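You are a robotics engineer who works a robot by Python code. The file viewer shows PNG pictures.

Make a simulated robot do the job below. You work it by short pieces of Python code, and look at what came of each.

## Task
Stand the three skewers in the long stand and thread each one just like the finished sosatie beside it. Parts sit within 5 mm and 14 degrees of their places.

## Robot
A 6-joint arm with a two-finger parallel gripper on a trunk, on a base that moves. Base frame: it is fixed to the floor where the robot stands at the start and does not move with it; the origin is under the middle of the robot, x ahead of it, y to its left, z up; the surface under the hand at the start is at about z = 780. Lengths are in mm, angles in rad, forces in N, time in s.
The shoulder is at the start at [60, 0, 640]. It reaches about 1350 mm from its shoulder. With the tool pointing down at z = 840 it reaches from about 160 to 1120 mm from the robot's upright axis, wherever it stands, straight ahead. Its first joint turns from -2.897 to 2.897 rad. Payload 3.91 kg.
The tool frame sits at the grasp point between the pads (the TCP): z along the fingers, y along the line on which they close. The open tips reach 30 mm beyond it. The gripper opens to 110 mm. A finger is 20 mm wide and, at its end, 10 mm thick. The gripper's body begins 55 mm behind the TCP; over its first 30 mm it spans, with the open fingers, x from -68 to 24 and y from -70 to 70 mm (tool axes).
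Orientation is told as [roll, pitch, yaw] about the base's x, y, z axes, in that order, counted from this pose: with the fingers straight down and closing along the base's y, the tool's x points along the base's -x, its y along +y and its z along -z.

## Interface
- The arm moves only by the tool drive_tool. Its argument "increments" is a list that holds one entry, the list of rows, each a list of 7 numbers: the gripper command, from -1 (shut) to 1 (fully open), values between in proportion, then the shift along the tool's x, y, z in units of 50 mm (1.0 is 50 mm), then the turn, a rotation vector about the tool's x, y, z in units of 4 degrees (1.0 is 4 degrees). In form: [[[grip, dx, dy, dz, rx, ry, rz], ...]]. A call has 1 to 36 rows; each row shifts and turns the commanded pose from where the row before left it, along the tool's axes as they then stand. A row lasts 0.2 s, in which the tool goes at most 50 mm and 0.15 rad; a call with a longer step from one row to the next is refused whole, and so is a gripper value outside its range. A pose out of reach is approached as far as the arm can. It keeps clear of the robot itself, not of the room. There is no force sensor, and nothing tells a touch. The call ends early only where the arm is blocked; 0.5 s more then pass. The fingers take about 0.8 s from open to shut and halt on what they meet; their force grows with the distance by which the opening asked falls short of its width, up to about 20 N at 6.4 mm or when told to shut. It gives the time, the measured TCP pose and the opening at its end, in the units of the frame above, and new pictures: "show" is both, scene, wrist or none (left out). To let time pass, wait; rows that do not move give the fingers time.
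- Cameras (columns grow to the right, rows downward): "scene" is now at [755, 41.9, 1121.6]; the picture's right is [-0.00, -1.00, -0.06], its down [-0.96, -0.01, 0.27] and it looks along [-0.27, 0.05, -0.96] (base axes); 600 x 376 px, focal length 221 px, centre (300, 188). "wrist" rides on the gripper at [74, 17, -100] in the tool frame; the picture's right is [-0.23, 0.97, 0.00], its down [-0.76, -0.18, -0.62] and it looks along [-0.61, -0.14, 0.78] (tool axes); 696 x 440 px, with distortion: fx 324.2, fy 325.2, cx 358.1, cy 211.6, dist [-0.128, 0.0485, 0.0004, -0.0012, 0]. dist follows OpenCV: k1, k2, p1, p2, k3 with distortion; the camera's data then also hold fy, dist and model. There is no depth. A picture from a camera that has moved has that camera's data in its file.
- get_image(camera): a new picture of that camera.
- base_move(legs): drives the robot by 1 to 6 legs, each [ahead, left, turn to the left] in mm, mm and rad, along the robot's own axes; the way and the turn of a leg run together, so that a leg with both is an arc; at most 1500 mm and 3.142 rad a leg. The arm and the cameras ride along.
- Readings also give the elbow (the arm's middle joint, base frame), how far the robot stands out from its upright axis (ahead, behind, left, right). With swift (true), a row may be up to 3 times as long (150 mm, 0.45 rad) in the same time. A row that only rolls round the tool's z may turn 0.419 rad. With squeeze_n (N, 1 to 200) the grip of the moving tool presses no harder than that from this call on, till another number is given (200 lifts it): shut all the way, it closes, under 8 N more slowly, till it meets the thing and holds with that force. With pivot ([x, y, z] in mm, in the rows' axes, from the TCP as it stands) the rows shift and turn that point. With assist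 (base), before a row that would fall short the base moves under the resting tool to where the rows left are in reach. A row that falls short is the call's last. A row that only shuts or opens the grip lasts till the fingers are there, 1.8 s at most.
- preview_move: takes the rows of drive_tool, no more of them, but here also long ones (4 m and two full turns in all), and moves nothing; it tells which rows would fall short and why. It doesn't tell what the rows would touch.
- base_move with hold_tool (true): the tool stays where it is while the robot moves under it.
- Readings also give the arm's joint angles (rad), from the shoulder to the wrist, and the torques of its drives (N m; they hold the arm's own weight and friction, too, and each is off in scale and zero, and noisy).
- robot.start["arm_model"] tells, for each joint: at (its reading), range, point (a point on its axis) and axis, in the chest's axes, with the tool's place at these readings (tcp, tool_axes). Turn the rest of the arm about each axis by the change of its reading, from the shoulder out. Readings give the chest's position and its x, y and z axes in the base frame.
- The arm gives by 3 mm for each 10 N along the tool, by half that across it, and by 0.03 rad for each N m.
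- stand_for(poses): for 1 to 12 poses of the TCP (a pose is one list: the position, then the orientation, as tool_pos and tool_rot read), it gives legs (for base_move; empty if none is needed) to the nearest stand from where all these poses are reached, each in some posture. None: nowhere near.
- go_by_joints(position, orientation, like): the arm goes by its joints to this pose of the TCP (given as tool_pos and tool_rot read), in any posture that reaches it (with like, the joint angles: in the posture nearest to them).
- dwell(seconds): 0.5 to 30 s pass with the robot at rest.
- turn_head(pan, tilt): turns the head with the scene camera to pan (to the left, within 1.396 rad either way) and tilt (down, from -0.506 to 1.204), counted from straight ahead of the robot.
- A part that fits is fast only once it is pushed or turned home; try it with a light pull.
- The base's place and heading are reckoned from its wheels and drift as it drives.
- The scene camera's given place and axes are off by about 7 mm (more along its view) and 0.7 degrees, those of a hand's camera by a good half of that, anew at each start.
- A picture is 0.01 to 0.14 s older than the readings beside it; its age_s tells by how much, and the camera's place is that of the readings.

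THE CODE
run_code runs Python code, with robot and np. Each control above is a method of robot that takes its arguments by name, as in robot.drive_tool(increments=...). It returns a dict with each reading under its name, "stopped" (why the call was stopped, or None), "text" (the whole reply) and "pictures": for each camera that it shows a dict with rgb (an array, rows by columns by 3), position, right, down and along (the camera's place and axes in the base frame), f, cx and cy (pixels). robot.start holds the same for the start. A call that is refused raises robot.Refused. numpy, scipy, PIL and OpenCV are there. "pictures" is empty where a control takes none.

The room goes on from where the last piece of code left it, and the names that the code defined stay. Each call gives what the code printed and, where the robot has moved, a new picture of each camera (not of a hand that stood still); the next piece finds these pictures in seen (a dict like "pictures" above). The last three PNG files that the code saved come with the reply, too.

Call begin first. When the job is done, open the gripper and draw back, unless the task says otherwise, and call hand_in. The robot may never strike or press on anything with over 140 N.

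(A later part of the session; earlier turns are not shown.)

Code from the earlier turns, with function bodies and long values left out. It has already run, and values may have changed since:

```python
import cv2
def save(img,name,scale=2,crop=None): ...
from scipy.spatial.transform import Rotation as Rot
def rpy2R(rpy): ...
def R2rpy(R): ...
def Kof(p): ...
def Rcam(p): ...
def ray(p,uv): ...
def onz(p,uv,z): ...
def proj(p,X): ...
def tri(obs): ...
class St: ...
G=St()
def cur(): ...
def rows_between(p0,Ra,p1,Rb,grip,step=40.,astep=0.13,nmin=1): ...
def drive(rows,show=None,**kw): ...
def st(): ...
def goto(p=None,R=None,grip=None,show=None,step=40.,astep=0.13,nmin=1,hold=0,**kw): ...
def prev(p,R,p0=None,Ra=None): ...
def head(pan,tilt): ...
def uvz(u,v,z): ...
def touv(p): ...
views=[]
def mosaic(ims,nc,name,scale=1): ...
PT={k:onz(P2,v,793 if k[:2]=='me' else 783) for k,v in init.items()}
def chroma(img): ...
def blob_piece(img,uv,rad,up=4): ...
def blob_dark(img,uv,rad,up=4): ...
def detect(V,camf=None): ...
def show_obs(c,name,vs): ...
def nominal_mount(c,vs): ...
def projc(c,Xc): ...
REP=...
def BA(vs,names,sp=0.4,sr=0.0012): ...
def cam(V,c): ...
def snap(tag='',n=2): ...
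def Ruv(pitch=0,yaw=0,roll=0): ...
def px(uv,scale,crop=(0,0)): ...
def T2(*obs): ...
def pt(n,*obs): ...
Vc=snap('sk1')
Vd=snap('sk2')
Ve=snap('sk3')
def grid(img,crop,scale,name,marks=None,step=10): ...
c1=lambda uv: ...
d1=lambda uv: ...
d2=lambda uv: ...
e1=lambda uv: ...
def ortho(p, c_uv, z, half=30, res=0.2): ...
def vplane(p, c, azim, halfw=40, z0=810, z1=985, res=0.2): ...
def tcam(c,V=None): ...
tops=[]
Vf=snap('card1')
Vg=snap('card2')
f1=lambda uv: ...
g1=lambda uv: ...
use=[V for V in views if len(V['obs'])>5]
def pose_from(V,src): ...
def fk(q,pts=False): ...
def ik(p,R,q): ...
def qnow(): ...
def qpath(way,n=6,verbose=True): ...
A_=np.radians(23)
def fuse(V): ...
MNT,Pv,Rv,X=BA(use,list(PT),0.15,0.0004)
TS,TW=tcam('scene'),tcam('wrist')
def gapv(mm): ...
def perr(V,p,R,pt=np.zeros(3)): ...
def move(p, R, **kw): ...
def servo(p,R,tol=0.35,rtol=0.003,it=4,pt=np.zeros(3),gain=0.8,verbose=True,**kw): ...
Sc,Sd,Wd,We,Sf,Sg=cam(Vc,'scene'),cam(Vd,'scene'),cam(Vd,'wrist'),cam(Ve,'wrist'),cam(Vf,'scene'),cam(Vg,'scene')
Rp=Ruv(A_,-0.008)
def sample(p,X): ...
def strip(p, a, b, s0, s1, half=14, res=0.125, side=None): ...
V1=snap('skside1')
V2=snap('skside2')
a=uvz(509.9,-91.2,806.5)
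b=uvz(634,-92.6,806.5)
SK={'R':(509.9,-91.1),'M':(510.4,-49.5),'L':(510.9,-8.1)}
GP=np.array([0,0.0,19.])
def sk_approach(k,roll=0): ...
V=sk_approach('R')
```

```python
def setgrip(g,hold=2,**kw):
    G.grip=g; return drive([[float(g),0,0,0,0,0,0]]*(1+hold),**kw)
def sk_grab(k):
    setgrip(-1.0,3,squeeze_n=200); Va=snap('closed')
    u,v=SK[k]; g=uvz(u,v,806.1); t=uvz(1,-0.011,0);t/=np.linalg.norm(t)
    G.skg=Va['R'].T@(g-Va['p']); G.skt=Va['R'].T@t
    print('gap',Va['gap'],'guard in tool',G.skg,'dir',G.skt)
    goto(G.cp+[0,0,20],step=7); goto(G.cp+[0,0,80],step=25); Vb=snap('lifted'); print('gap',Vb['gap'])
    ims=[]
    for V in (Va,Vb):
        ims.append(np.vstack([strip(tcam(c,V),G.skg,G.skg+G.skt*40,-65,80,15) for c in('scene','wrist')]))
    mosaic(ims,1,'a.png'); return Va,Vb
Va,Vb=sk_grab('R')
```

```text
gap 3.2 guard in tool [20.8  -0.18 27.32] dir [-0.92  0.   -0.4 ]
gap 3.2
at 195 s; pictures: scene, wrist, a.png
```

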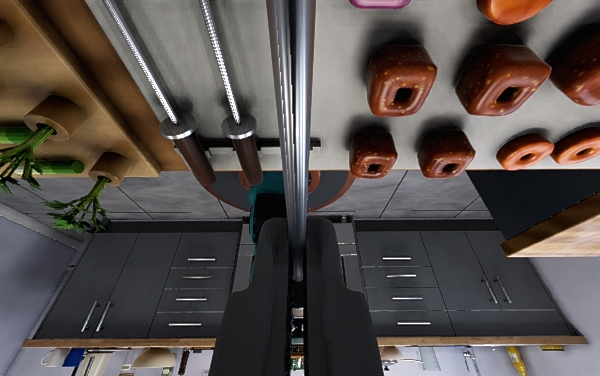

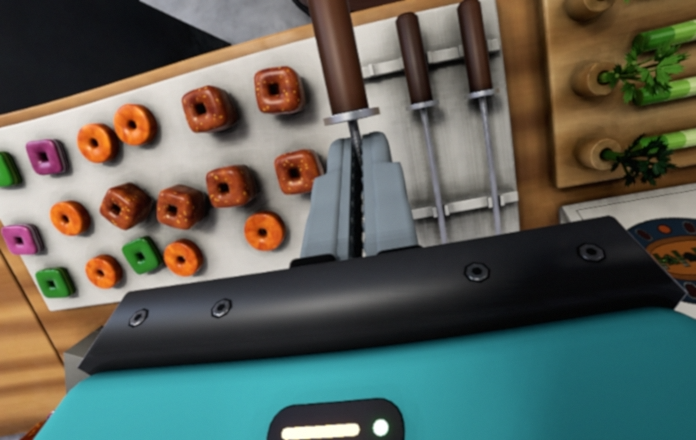

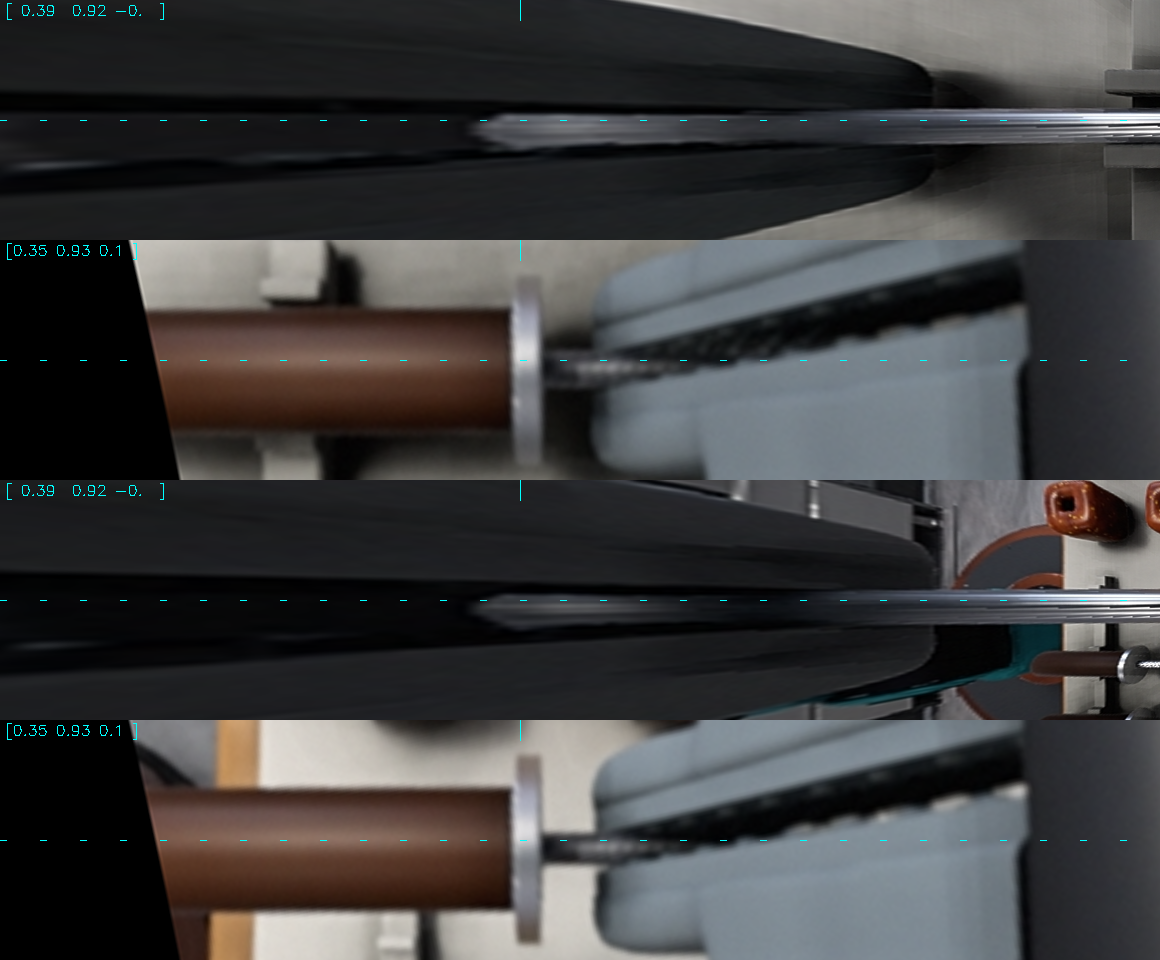

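```python
def align(R,t,d):
    a=R@t; c=np.cross(a,d); return Rot.from_rotvec(c/np.linalg.norm(c)*np.arcsin(np.linalg.norm(c))).as_matrix()@R if np.linalg.norm(c)>1e-9 else R
def sk_over(h,yaw=0.25):
    G.Ri=align(Ruv(A_-np.pi/2,yaw),G.skt,np.array([0,0,1.])); G.E=G.skg-60.5*G.skt; Ri=G.Ri
    G.bp[:]=0;G.br[:]=0
    c=touv(G.cp); goto(uvz(c[0],c[1],960),step=30)
    goto(uvz(580,-200,1000),Ri,astep=0.08)
    hv=touv(PT[h])
    goto(uvz(640,hv[1]-20,870)-Ri@G.E,step=25)
    V=servo(PT[h]+[0,0,30]-Ri@G.E,Ri,pt=G.E,it=1,step=20,rtol=0.005)
    V=servo(PT[h]+[0,0,12]-Ri@G.E,Ri,pt=G.E,it=1,step=6,rtol=0.012,tol=0.5)
    V=servo(PT[h]+[0,0,5]-Ri@G.E,Ri,pt=G.E,it=2,step=4,rtol=0.015,tol=0.5)
    ims=[strip(tcam(c,V),G.skg,G.skg+G.skt*40,-65,80,15) for c in('scene','wrist')]
    mosaic(ims,1,'a.png');st()
    return V
G.skg[1]=1.0;G.skt[1]=-0.004;G.skg=G.skg+0.7*G.skt
V=sk_over('hR')
```

```text
err uvz [-0.72  2.38 -2.63] mrad [-0.15  8.58 -5.04]
  err uvz [-0.09  0.55 -1.14] mrad [4.99 2.61 3.61]
  err uvz [ 0.74  0.56 -1.04] mrad [5.17 2.87 3.7 ]
  err uvz [-0.38 -0.57 -0.34] mrad [5.33 2.8  3.61]
  err uvz [ 0.33 -1.44  0.06] mrad [5.17 2.87 3.7 ]
  err uvz [ 0.58 -0.12 -0.24] mrad [5.29 2.77 3.61]
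  err uvz [-0.27  0.15 -0.03] mrad [5.4  2.7  3.52]
t 210.7 pos [779.7, 12.1, 917.6] rot [0.004, -1.166, 0.644] gap 3.2 q [0.178, 0.049, 0.0, 2.033, 1.517, 0.745, -1.901] tq [-0.3, -26.89, -0.03, -19.0, 0.84, 0.49, -0.07]
at 211 s; pictures: scene, wrist, a.png
```

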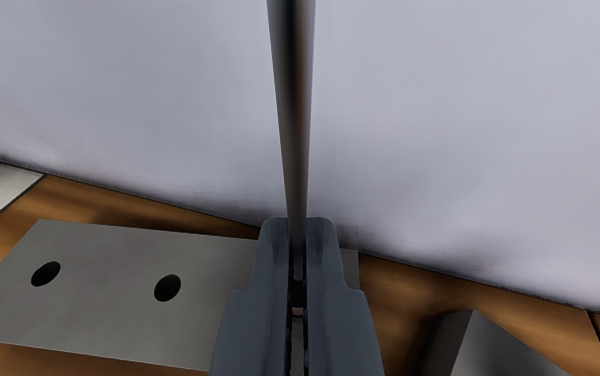

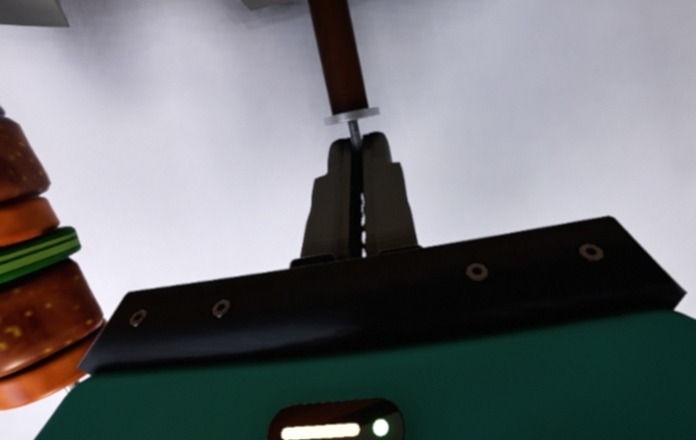

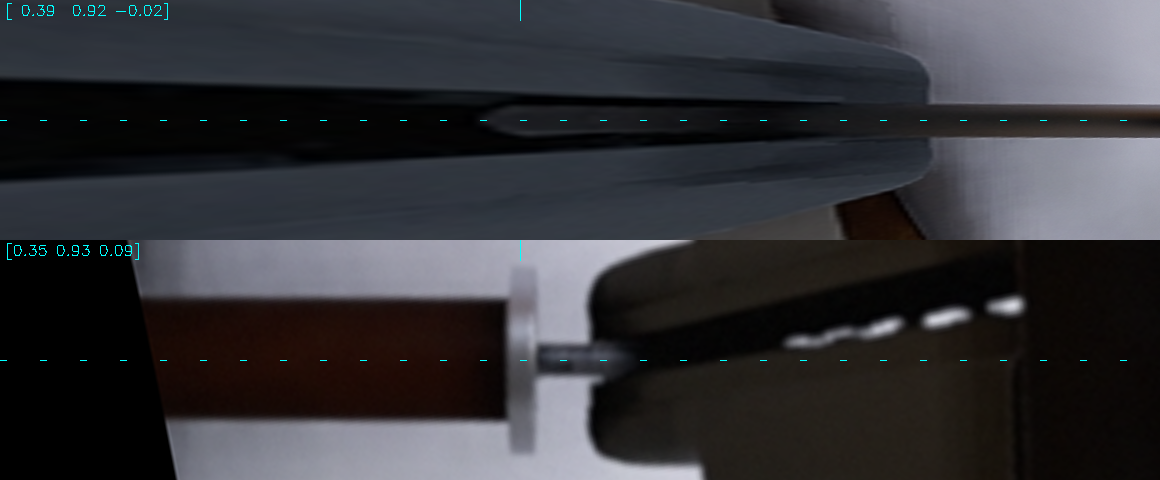

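```python
def sk_down(h,depths):
    ims=[]
    for d in depths:
        p=PT[h]+[0,0,-d]-G.Ri@G.E
        move(p,G.Ri,step=2.5); V=snap('ins',1); ep,er=perr(V,p,G.Ri,G.E)
        print(d,'err',touv(ep),er*1000,'gap',V['gap'],V['tq'])
        ims.append(strip(tcam('wrist',V),G.skg,G.skg+G.skt*40,-65,40,15))
        if ep[2]>1.6 or np.linalg.norm(ep[:2])>2.0: print('resists'); break
    mosaic(ims,1,'a.png'); return V
V=sk_down('hR',[0,4,8])
```

```text
0 err [-0.67  0.74 -0.03] [5.31 2.67 3.61] gap 3.2 [-0.61, -25.92, -0.49, -18.87, 0.89, 0.41, 0.0]
4 err [-0.53  0.88 -0.75] [3.93 2.2  3.46] gap 3.2 [0.14, -26.63, -0.52, -18.23, 0.89, 0.62, -0.07]
8 err [-0.85  0.89  0.77] [4.5  1.59 3.2 ] gap 3.2 [-0.66, -26.06, 0.53, -18.26, 0.64, 0.6, 0.08]
at 214 s; pictures: scene, wrist, a.png
```

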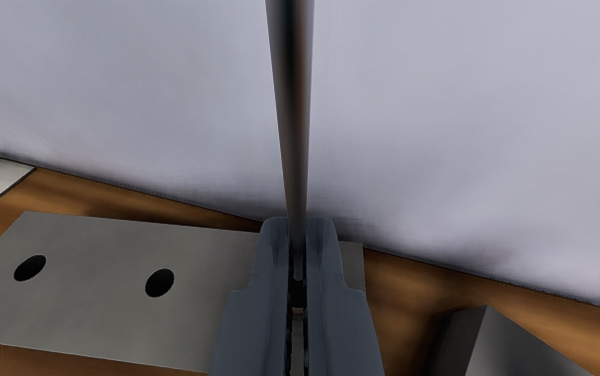

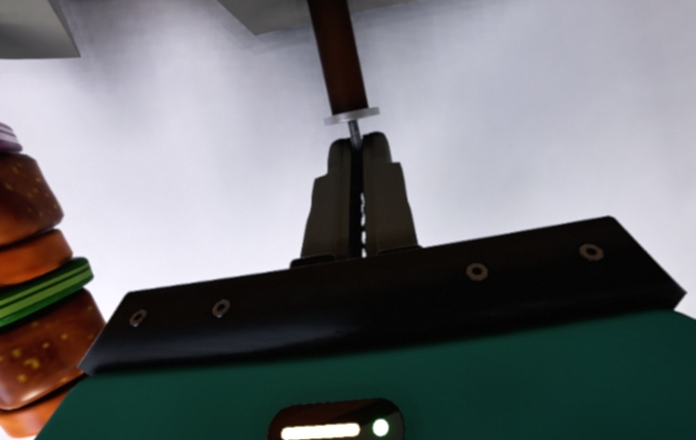

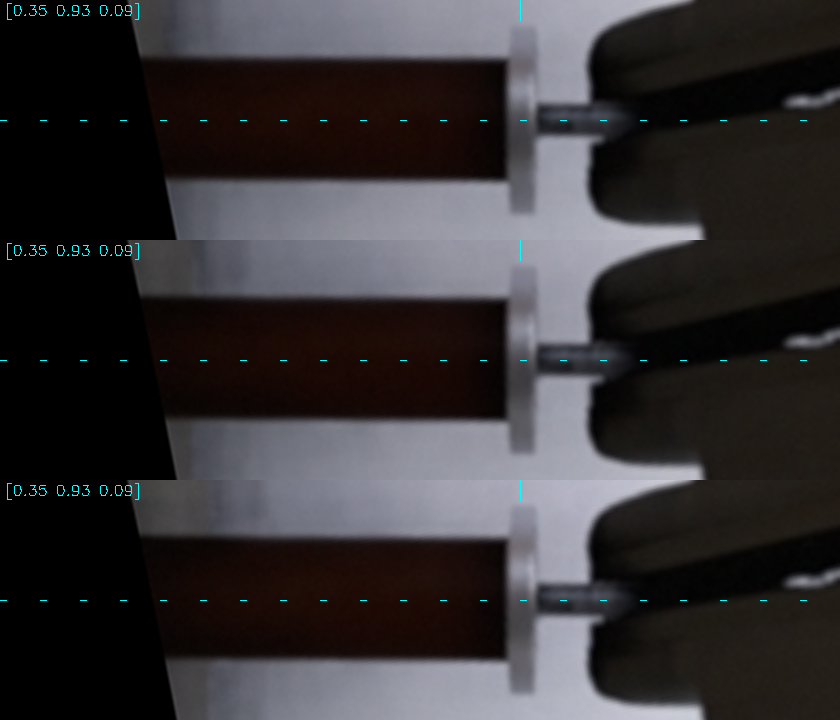

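```python
G.bp+=uvz(0.6,-0.7,0)
V=sk_down('hR',[15,22,28,32,34.5])
```

```text
15 err [-0.87  0.81 -0.53] [4.64 2.11 3.46] gap 3.2 [-0.72, -26.5, 0.11, -19.49, 0.79, 0.62, 0.01]
22 err [-0.08 -0.06  0.96] [5.28 2.97 3.62] gap 3.2 [0.27, -26.14, 0.23, -18.26, 0.83, 0.59, -0.16]
28 err [-0.54  0.56  0.76] [5.22 2.74 3.64] gap 3.2 [-0.68, -26.74, -0.4, -18.74, 0.81, 0.64, 0.06]
32 err [-0.74  0.74  1.39] [5.78 1.81 3.55] gap 3.2 [-0.3, -26.36, -1.07, -17.56, 0.77, 0.46, -0.06]
34.5 err [-0.5   0.85  2.44] [ 5.73 -0.65  3.74] gap 3.2 [-0.34, -22.14, -0.25, -15.73, 0.14, 0.32, -0.07]
resists
at 220 s; pictures: scene, wrist, a.png
```

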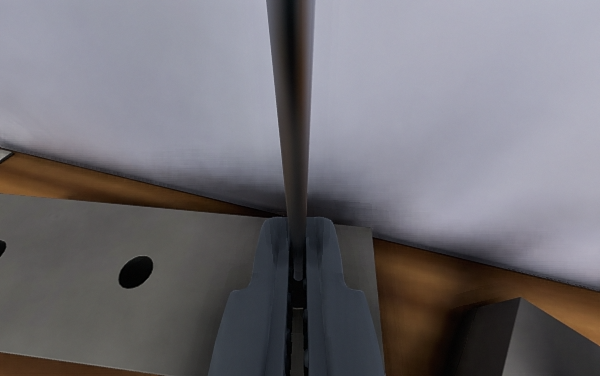

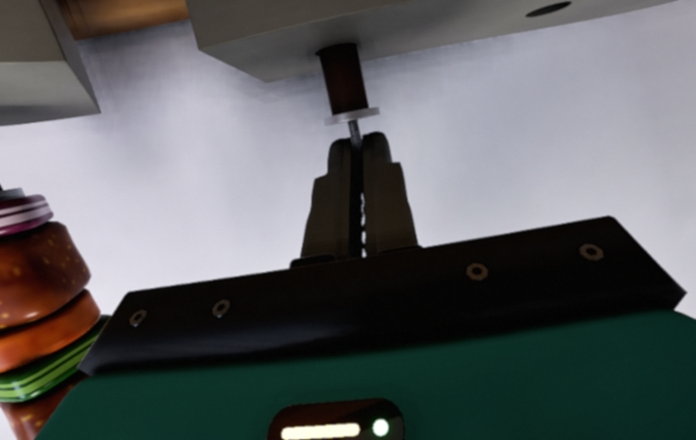

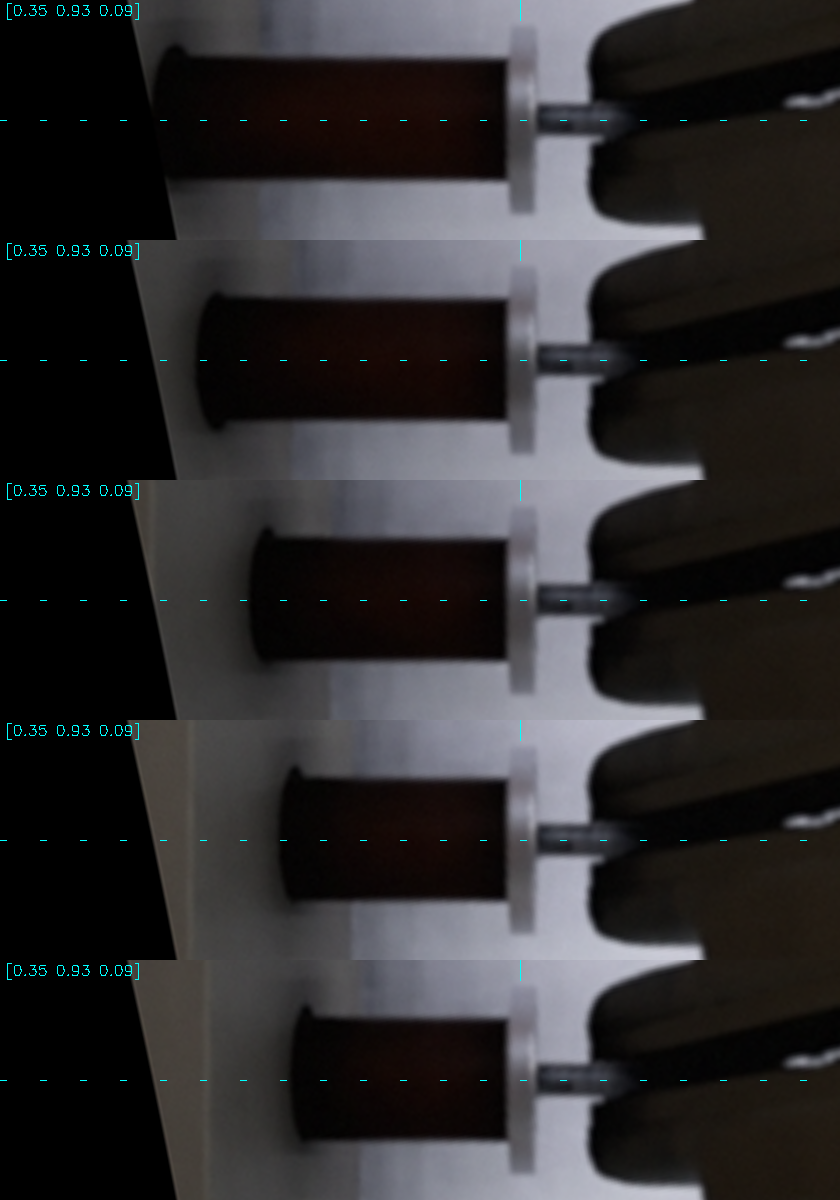

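```python
def sk_release():
    goto(G.cp+[0,0,1.0],step=2)
    setgrip(gapv(9),2); setgrip(gapv(24),2)
    d=G.Ri[:,2].copy(); d[2]=0; d/=np.linalg.norm(d)
    goto(G.cp-45*d+[0,0,5],step=12)
    goto(G.cp-60*d+[0,0,50],step=25,grip=1.0)
    return snap('released')
V=sk_release()
```

```text
at 225 s; pictures: scene, wrist
```

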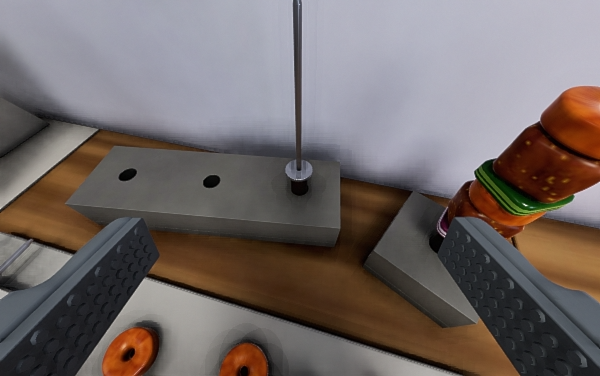

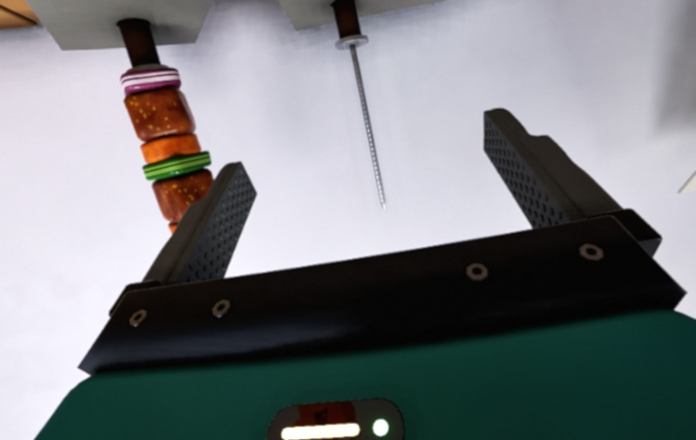

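```python
goto(uvz(560,-220,1000),step=30)
goto(uvz(520,-100,980),Ruv(0),astep=0.1)
V=sk_approach('M')
```

```text
err uvz [-0.02  1.79 -2.94] mrad [-0.51  4.47 -3.36]
  err uvz [-0.09  0.85  0.26] mrad [-0.44  4.49 -3.4 ]
  err uvz [ 0.69  0.64 -0.14] mrad [-0.32  4.5  -3.42]
  err uvz [ 0.69  0.63 -0.14] mrad [-0.46  4.43 -3.34]
at 237 s; pictures: scene, wrist
```

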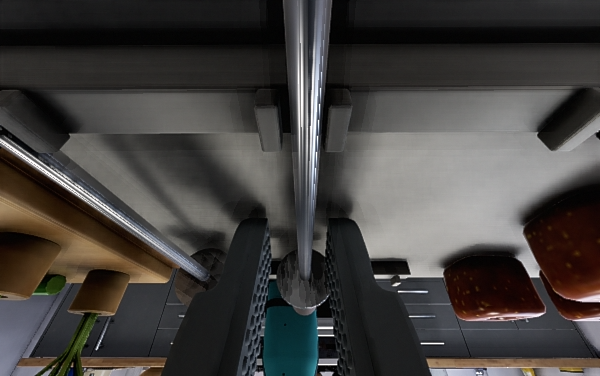

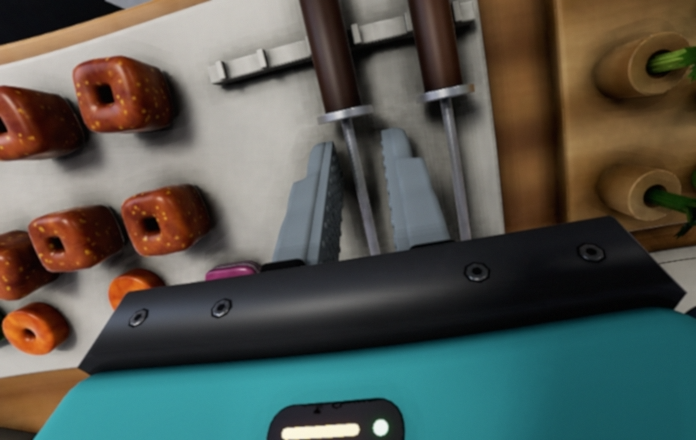

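```python
goto(G.cp+uvz(-0.4,-1.9,0)); V=snap(); u,v=SK['M']; print(V['R'].T@(uvz(u,v,806.1)-V['p']))
Va,Vb=sk_grab('M')
```

```text
[20.82  2.06 27.68]
gap 3.2 guard in tool [20.98  1.62 27.56] dir [-0.92  0.   -0.4 ]
gap 3.2
at 242 s; pictures: scene, wrist, a.png
```

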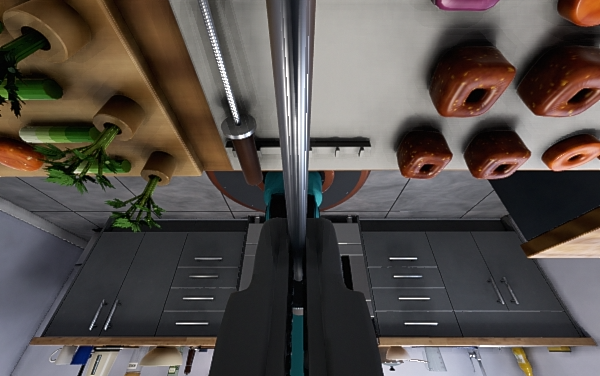

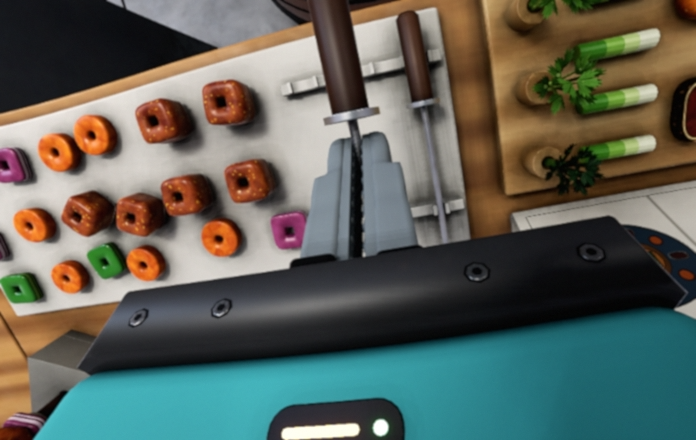

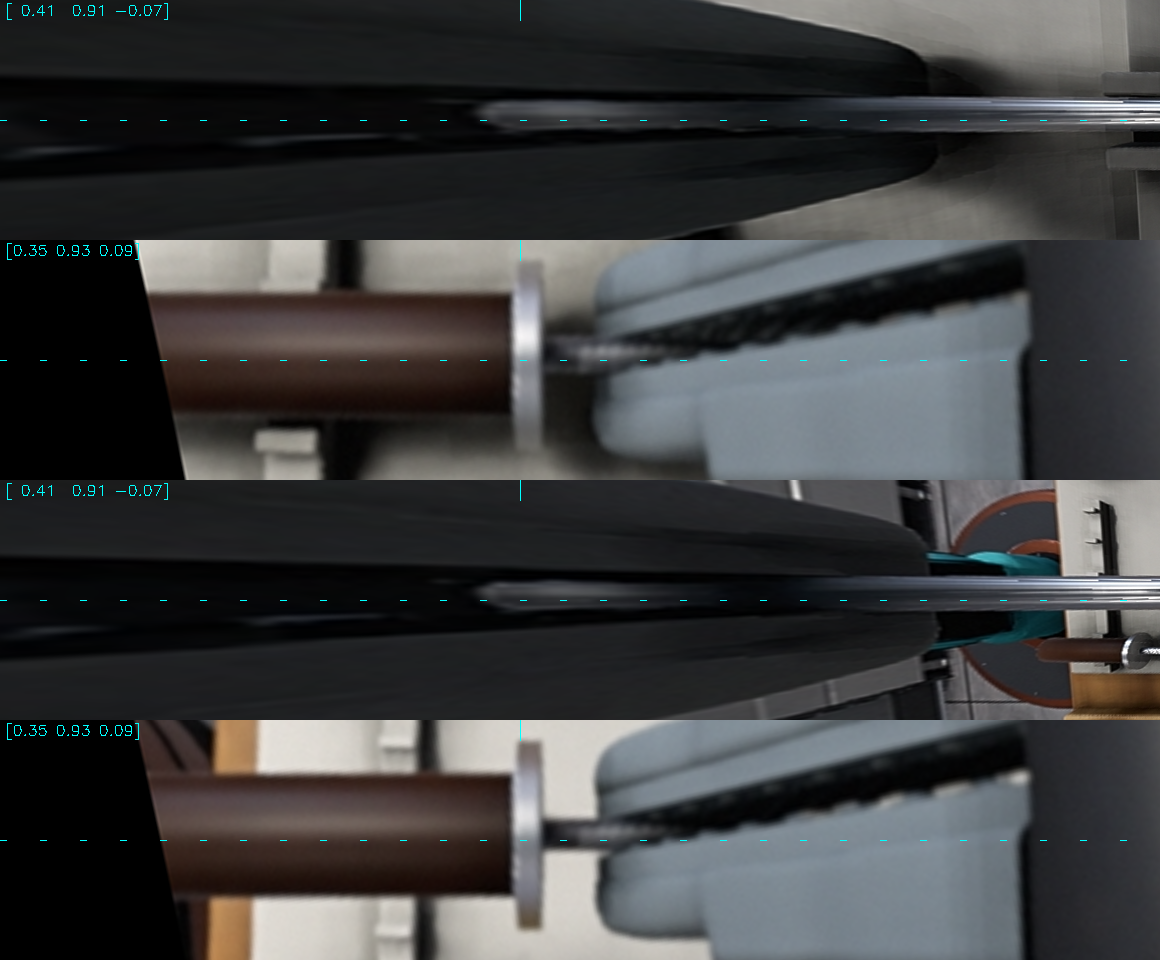

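```python
G.skg[1]=0.9;G.skt[1]=-0.002;G.skg=G.skg+1.0*G.skt
V=sk_over('hM')
V=sk_down('hM',[0,4,8])
```

```text
err uvz [ 1.11  0.11 -4.44] mrad [-3.49  7.7  -4.86]
  err uvz [-0.52  0.14 -0.95] mrad [ 1.67  2.   -4.87]
  err uvz [-0.21 -0.44  0.95] mrad [ 1.6   1.97 -4.8 ]
  err uvz [-0.45 -0.    0.55] mrad [ 1.67  1.87 -4.89]
  err uvz [-0.18  1.18 -1.45] mrad [ 1.63  1.93 -4.89]
  err uvz [ 0.54  0.34 -0.25] mrad [ 1.67  2.03 -4.9 ]
  err uvz [-0.67 -0.02  0.15] mrad [ 1.67  1.87 -4.89]
t 256.7 pos [731.9, 88.7, 917.9] rot [0.001, -1.164, 0.639] gap 3.2 q [0.045, -0.042, 0.0, 2.133, 1.592, 0.623, -1.909] tq [-0.28, -19.58, 0.13, -18.08, 0.84, 0.48, -0.1]
0 err [-0.24 -0.02  0.35] [ 1.45  1.84 -4.76] gap 3.2 [0.11, -22.36, -0.83, -19.15, 0.7, 0.48, -0.24]
4 err [-0.92  0.78  1.55] [ 1.34  1.5  -5.21] gap 3.1 [-0.71, -21.65, 0.05, -18.86, 0.66, 0.61, -0.13]
8 err [-0.18  0.43  2.05] [ 1.67  2.   -4.83] gap 3.2 [-0.29, -20.98, 0.35, -19.0, 0.71, 0.49, -0.06]
resists
at 260 s; pictures: scene, wrist, a.png
```

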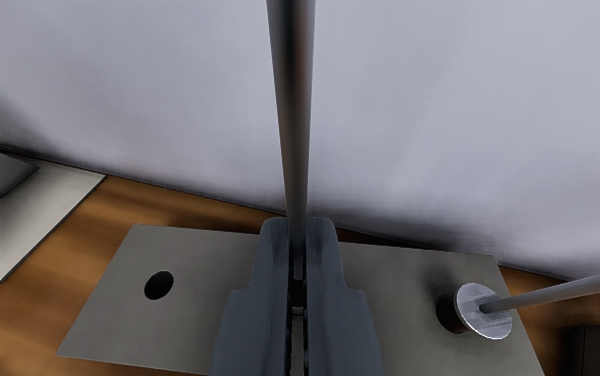

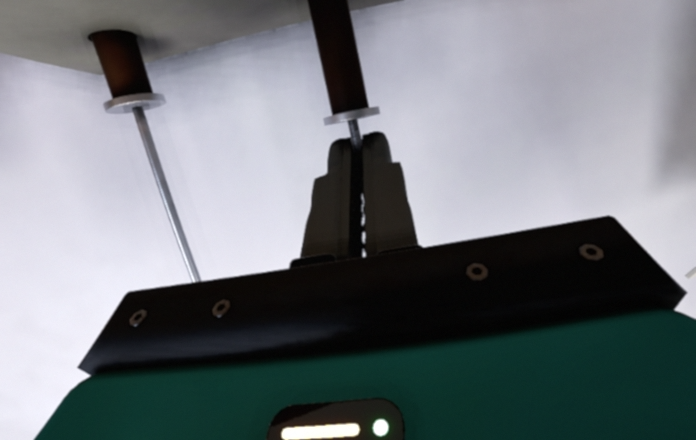

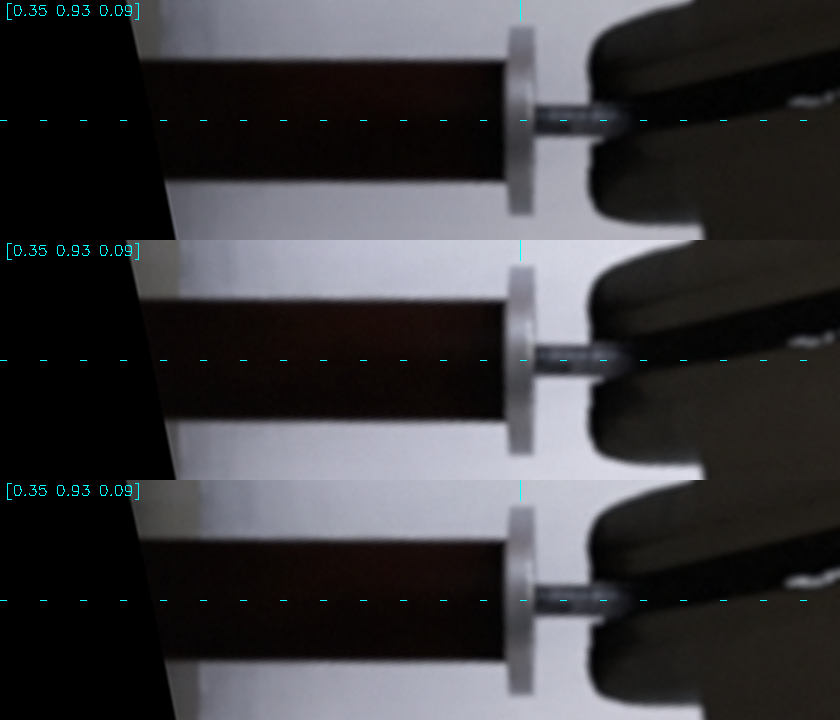

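```python
def sk_seat(h,depths):
    ims=[];tq0=np.array(views[-1]['tq'])
    for d in depths:
        p=PT[h]+[0,0,-d]-G.Ri@G.E
        move(p,G.Ri,step=2.5); V=snap('ins',1); ep,er=perr(V,p,G.Ri,G.E); dt=np.array(V['tq'])-tq0
        print(d,'depth',round(d-ep[2],1),'err',touv(ep),er*1000,'dtq',dt)
        ims.append(strip(tcam('wrist',V),G.skg,G.skg+G.skt*40,-65,40,15))
        if dt[3]>2.2 or np.linalg.norm(ep[:2])>2.0 or ep[2]>3.5: print('load'); break
    mosaic(ims,2,'a.png'); return d-ep[2]
dep=sk_seat('hM',[15,22,28,32,34.5,36])
if dep>31: V=sk_release()
```

```text
15 depth 13.3 err [-0.37  0.75  1.65] [ 1.82  2.   -4.98] dtq [ 0.64 -0.44 -0.22  0.34 -0.05  0.06  0.01]
22 depth 18.9 err [-0.66 -0.26  3.05] [ 1.49  1.81 -4.67] dtq [-0.36 -0.18  0.08 -0.01  0.01  0.05  0.  ]
28 depth 25.8 err [-0.94  0.1   2.15] [ 1.67  1.8  -4.89] dtq [-0.78 -0.27  0.61  0.5  -0.05  0.16  0.01]
32 depth 29.8 err [-0.47  0.01  2.15] [ 1.67  2.   -4.87] dtq [-0.2  -1.67 -0.55  0.67  0.03  0.17  0.06]
34.5 depth 31.8 err [-0.84  0.38  2.69] [ 2.33  0.63 -4.79] dtq [ 0.    2.18 -0.15  1.89 -0.32 -0.08  0.06]
36 depth 31.7 err [-0.9   0.24  4.26] [ 5.12 -0.71 -4.02] dtq [ 1.14  1.47 -1.11  2.72 -0.43 -0.55 -0.15]
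load
at 272 s; pictures: scene, wrist, a.png
```

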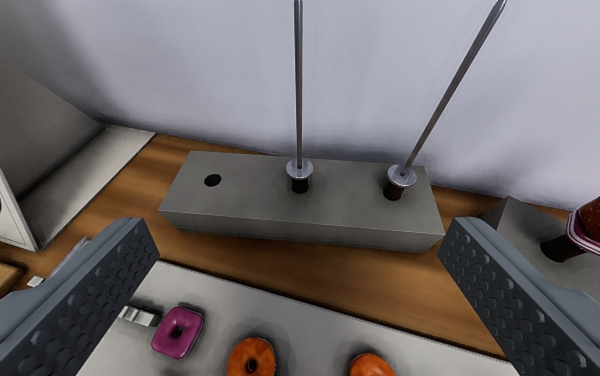

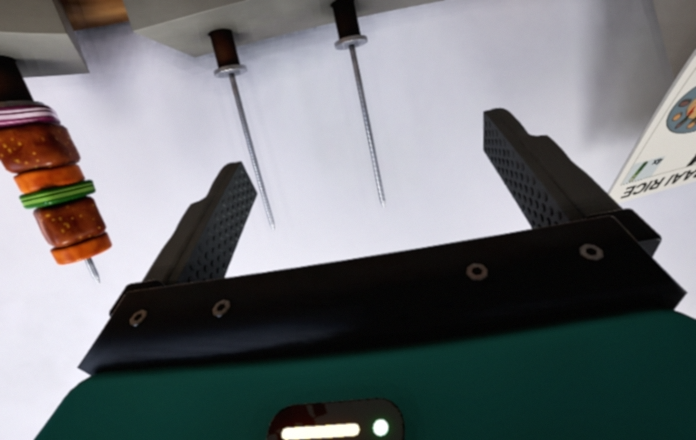

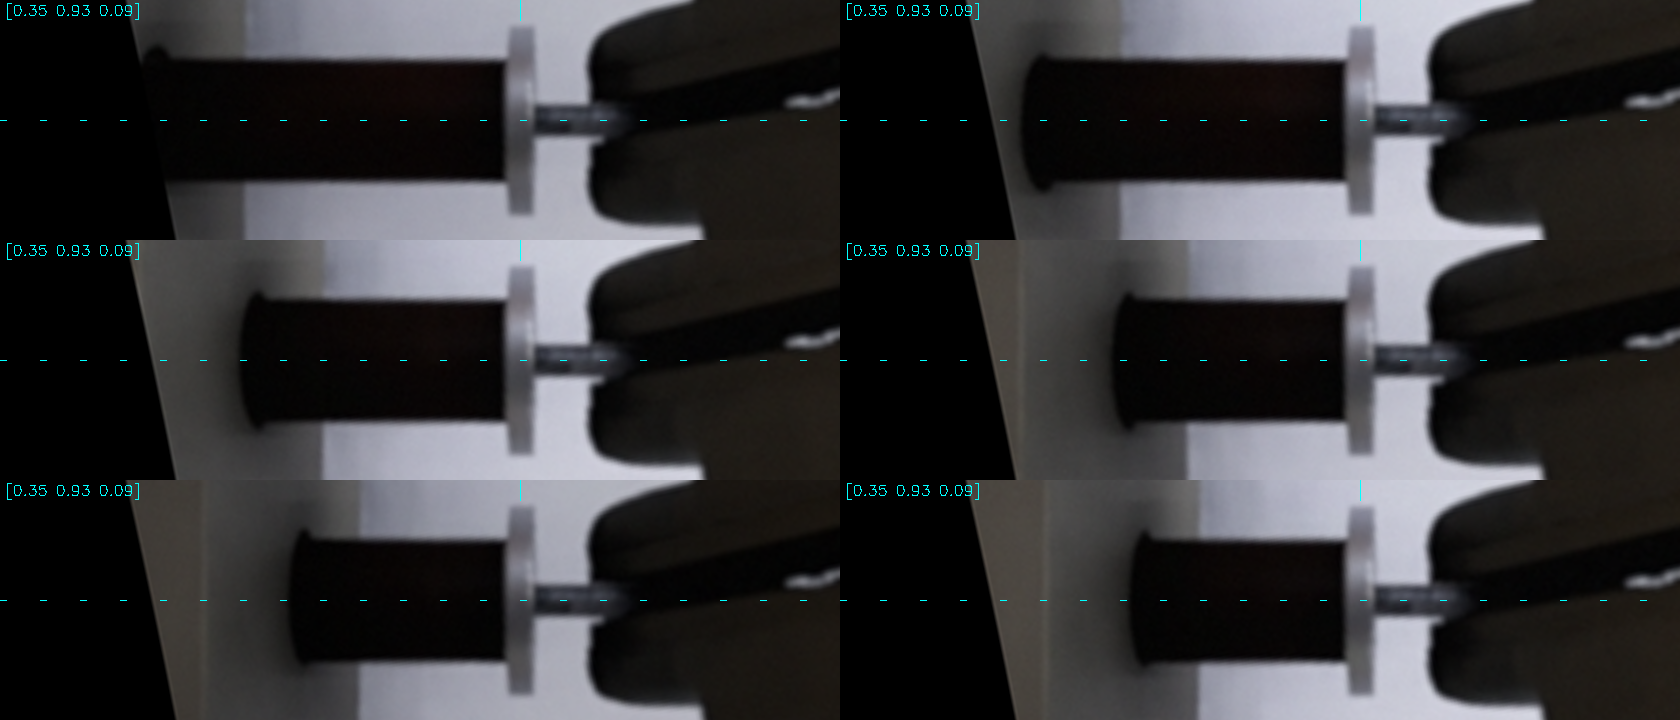

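```python
GP=np.array([0,1.0,19.])
goto(uvz(540,-180,1000),step=30)
goto(uvz(510,-80,980),Ruv(0),astep=0.1,grip=gapv(20))
V=sk_approach('L',0.12)
u,v=SK['L']; print(V['R'].T@(uvz(u,v,806.1)-V['p']))
```

```text
err uvz [ 1.66  1.37 -2.31] mrad [-1.5   5.5  -7.55]
  err uvz [ 0.6   0.71 -0.43] mrad [-2.3   6.42  1.21]
  err uvz [ 0.56 -0.08  0.26] mrad [ 0.23 -0.09  1.3 ]
[21.58  1.07 28.45]
at 281 s; pictures: scene, wrist
```

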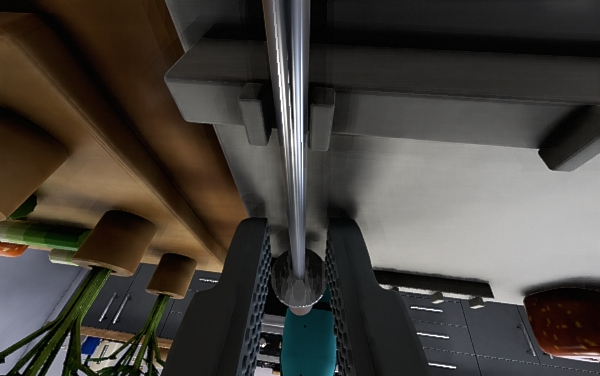

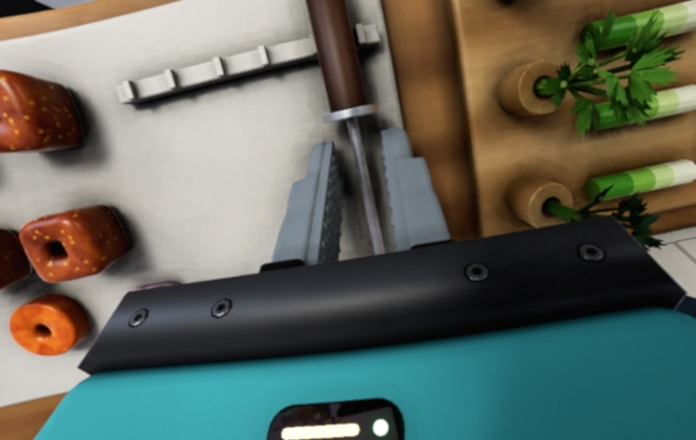

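```python
Va,Vb=sk_grab('L')
```

```text
gap 3.2 guard in tool [21.67  1.34 28.3 ] dir [-0.92 -0.   -0.39]
gap 3.2
at 286 s; pictures: scene, wrist, a.png
```

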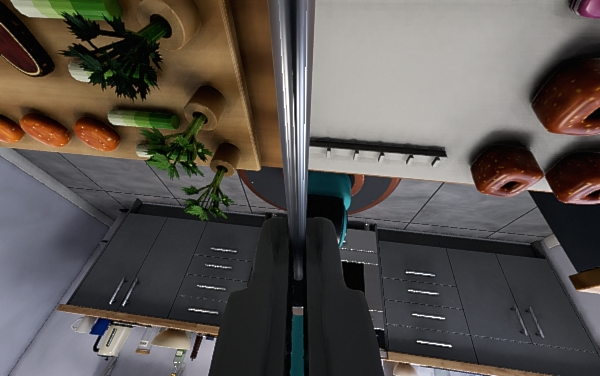

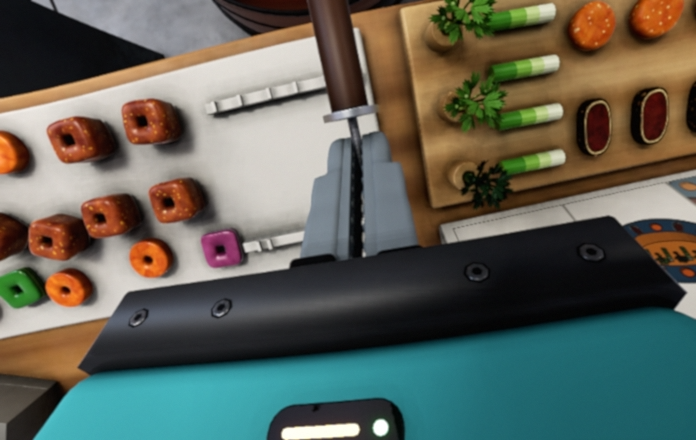

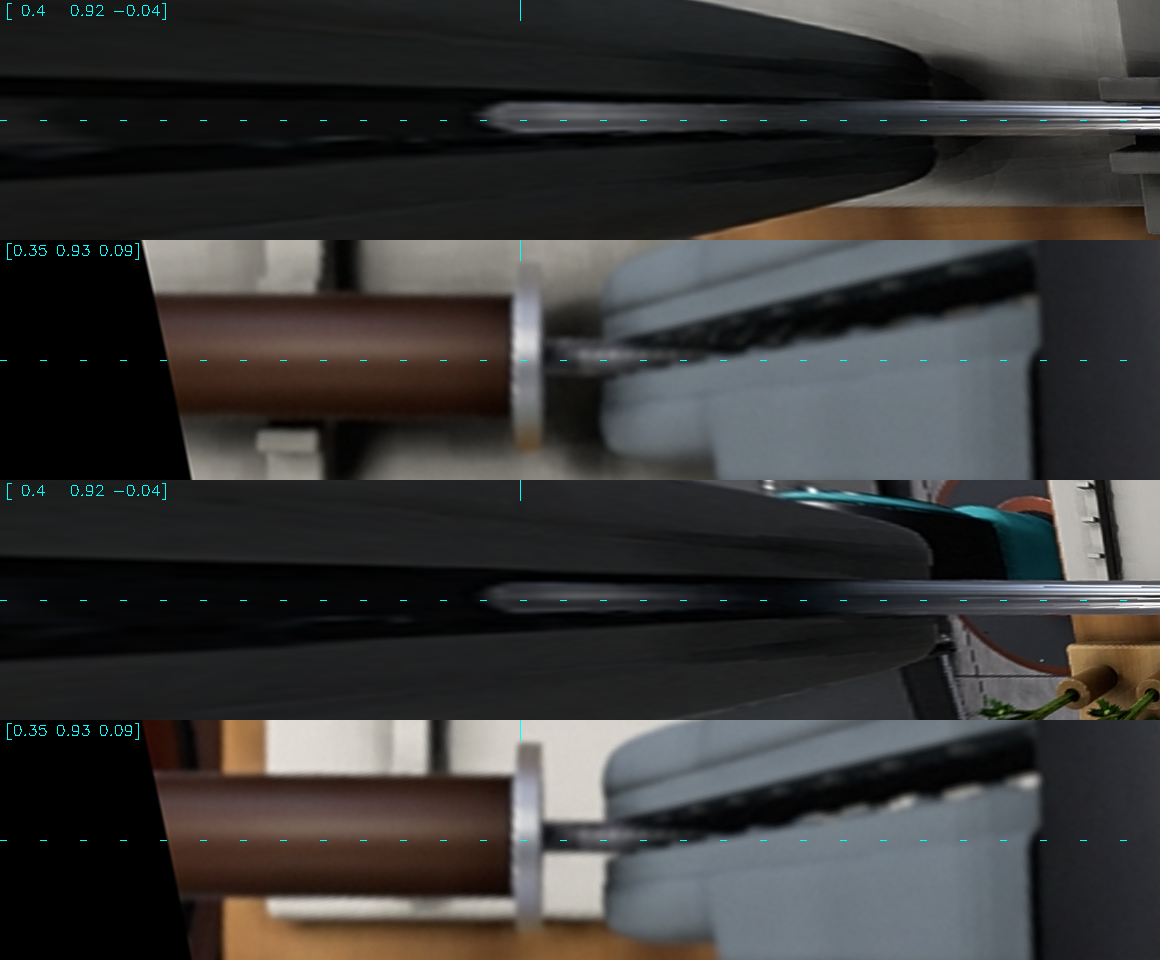

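```python
G.skg[1]=0.85;G.skt[1]=0.002;G.skg=G.skg+0.9*G.skt
V=sk_over('hL')
V=sk_down('hL',[0,4,8])
```

```text
err uvz [ 1.24  0.73 -1.73] mrad [ 2.18  7.45 -2.5 ]
  err uvz [ 0.28  0.12 -1.42] mrad [-1.32 -1.29 -1.67]
  err uvz [ 0.89  0.55 -0.11] mrad [-1.1  -1.25 -1.84]
  err uvz [-0.06  0.39  0.18] mrad [-1.22 -1.16 -1.74]
  err uvz [-0.38  0.42  0.48] mrad [-1.19 -1.17 -1.89]
  err uvz [-0.44  0.03 -0.92] mrad [-1.11 -1.1  -1.85]
  err uvz [ 0.58 -0.18 -0.01] mrad [-1.1  -1.25 -1.8 ]
t 300.6 pos [686.2, 166.1, 920.0] rot [0.003, -1.169, 0.644] gap 3.2 q [-0.11, -0.115, 0.0, 2.208, 1.693, 0.492, -1.936] tq [-0.2, -17.7, -0.43, -18.92, 0.62, 0.57, -0.04]
0 err [ 0.47 -0.67  0.39] [-1.03 -1.19 -1.9 ] gap 3.2 [-0.3, -17.1, -0.75, -19.87, 0.55, 0.57, -0.06]
4 err [ 0.13 -0.11  0.88] [-1.11 -0.94 -1.85] gap 3.2 [-0.11, -17.5, -0.51, -19.39, 0.59, 0.54, -0.07]
8 err [0.69 0.09 0.99] [-1.1  -1.25 -1.84] gap 3.2 [0.38, -17.74, 0.25, -19.26, 0.52, 0.53, -0.1]
at 304 s; pictures: scene, wrist, a.png
```

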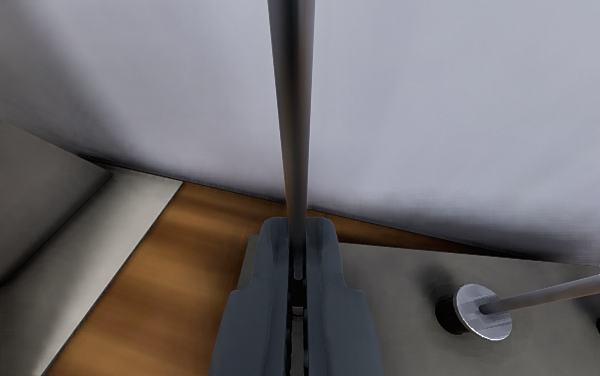

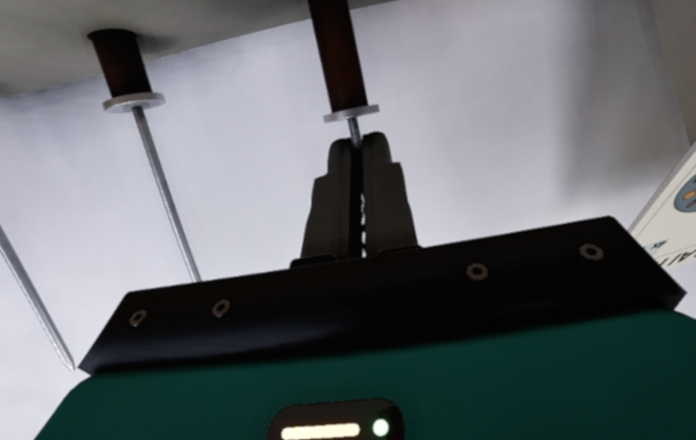

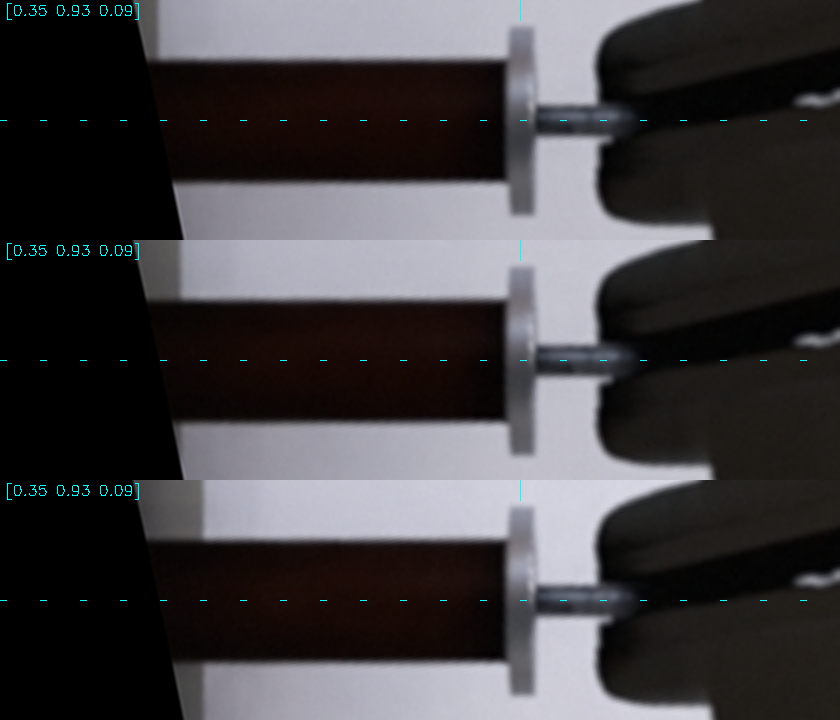

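```python
dep=sk_seat('hL',[15,22,28,32,34,35.5])
if dep>31:
    V=sk_release()
    goto(uvz(600,-170,960),Ruv(-1.2,0.25),step=25); Vs1=snap('three')
    goto(uvz(610,-260,960),Ruv(-1.2,0.35),step=25); Vs2=snap('three')
```

```text
15 depth 14.0 err [0.47 0.04 0.98] [-1.32 -1.33 -1.72] dtq [ 0.14  0.73 -0.48  0.51  0.15  0.13 -0.13]
22 depth 22.4 err [ 0.14 -0.14 -0.42] [-1.31 -1.16 -1.67] dtq [-1.05 -0.08 -0.83  0.66  0.1   0.08  0.11]
28 depth 27.5 err [0.47 0.61 0.49] [-1.15 -1.23 -1.77] dtq [ 0.39  0.21 -0.35  0.47  0.13  0.1   0.1 ]
32 depth 32.1 err [ 0.23  0.03 -0.11] [-0.67 -1.22 -1.87] dtq [-0.97 -0.31 -0.24  0.63 -0.05  0.2   0.03]
34 depth 32.1 err [0.18 0.22 1.87] [-0.23 -4.87 -2.53] dtq [-1.45  1.78  0.45  2.81 -0.26 -0.12  0.01]
load
at 319 s; pictures: scene, wrist, a.png
```

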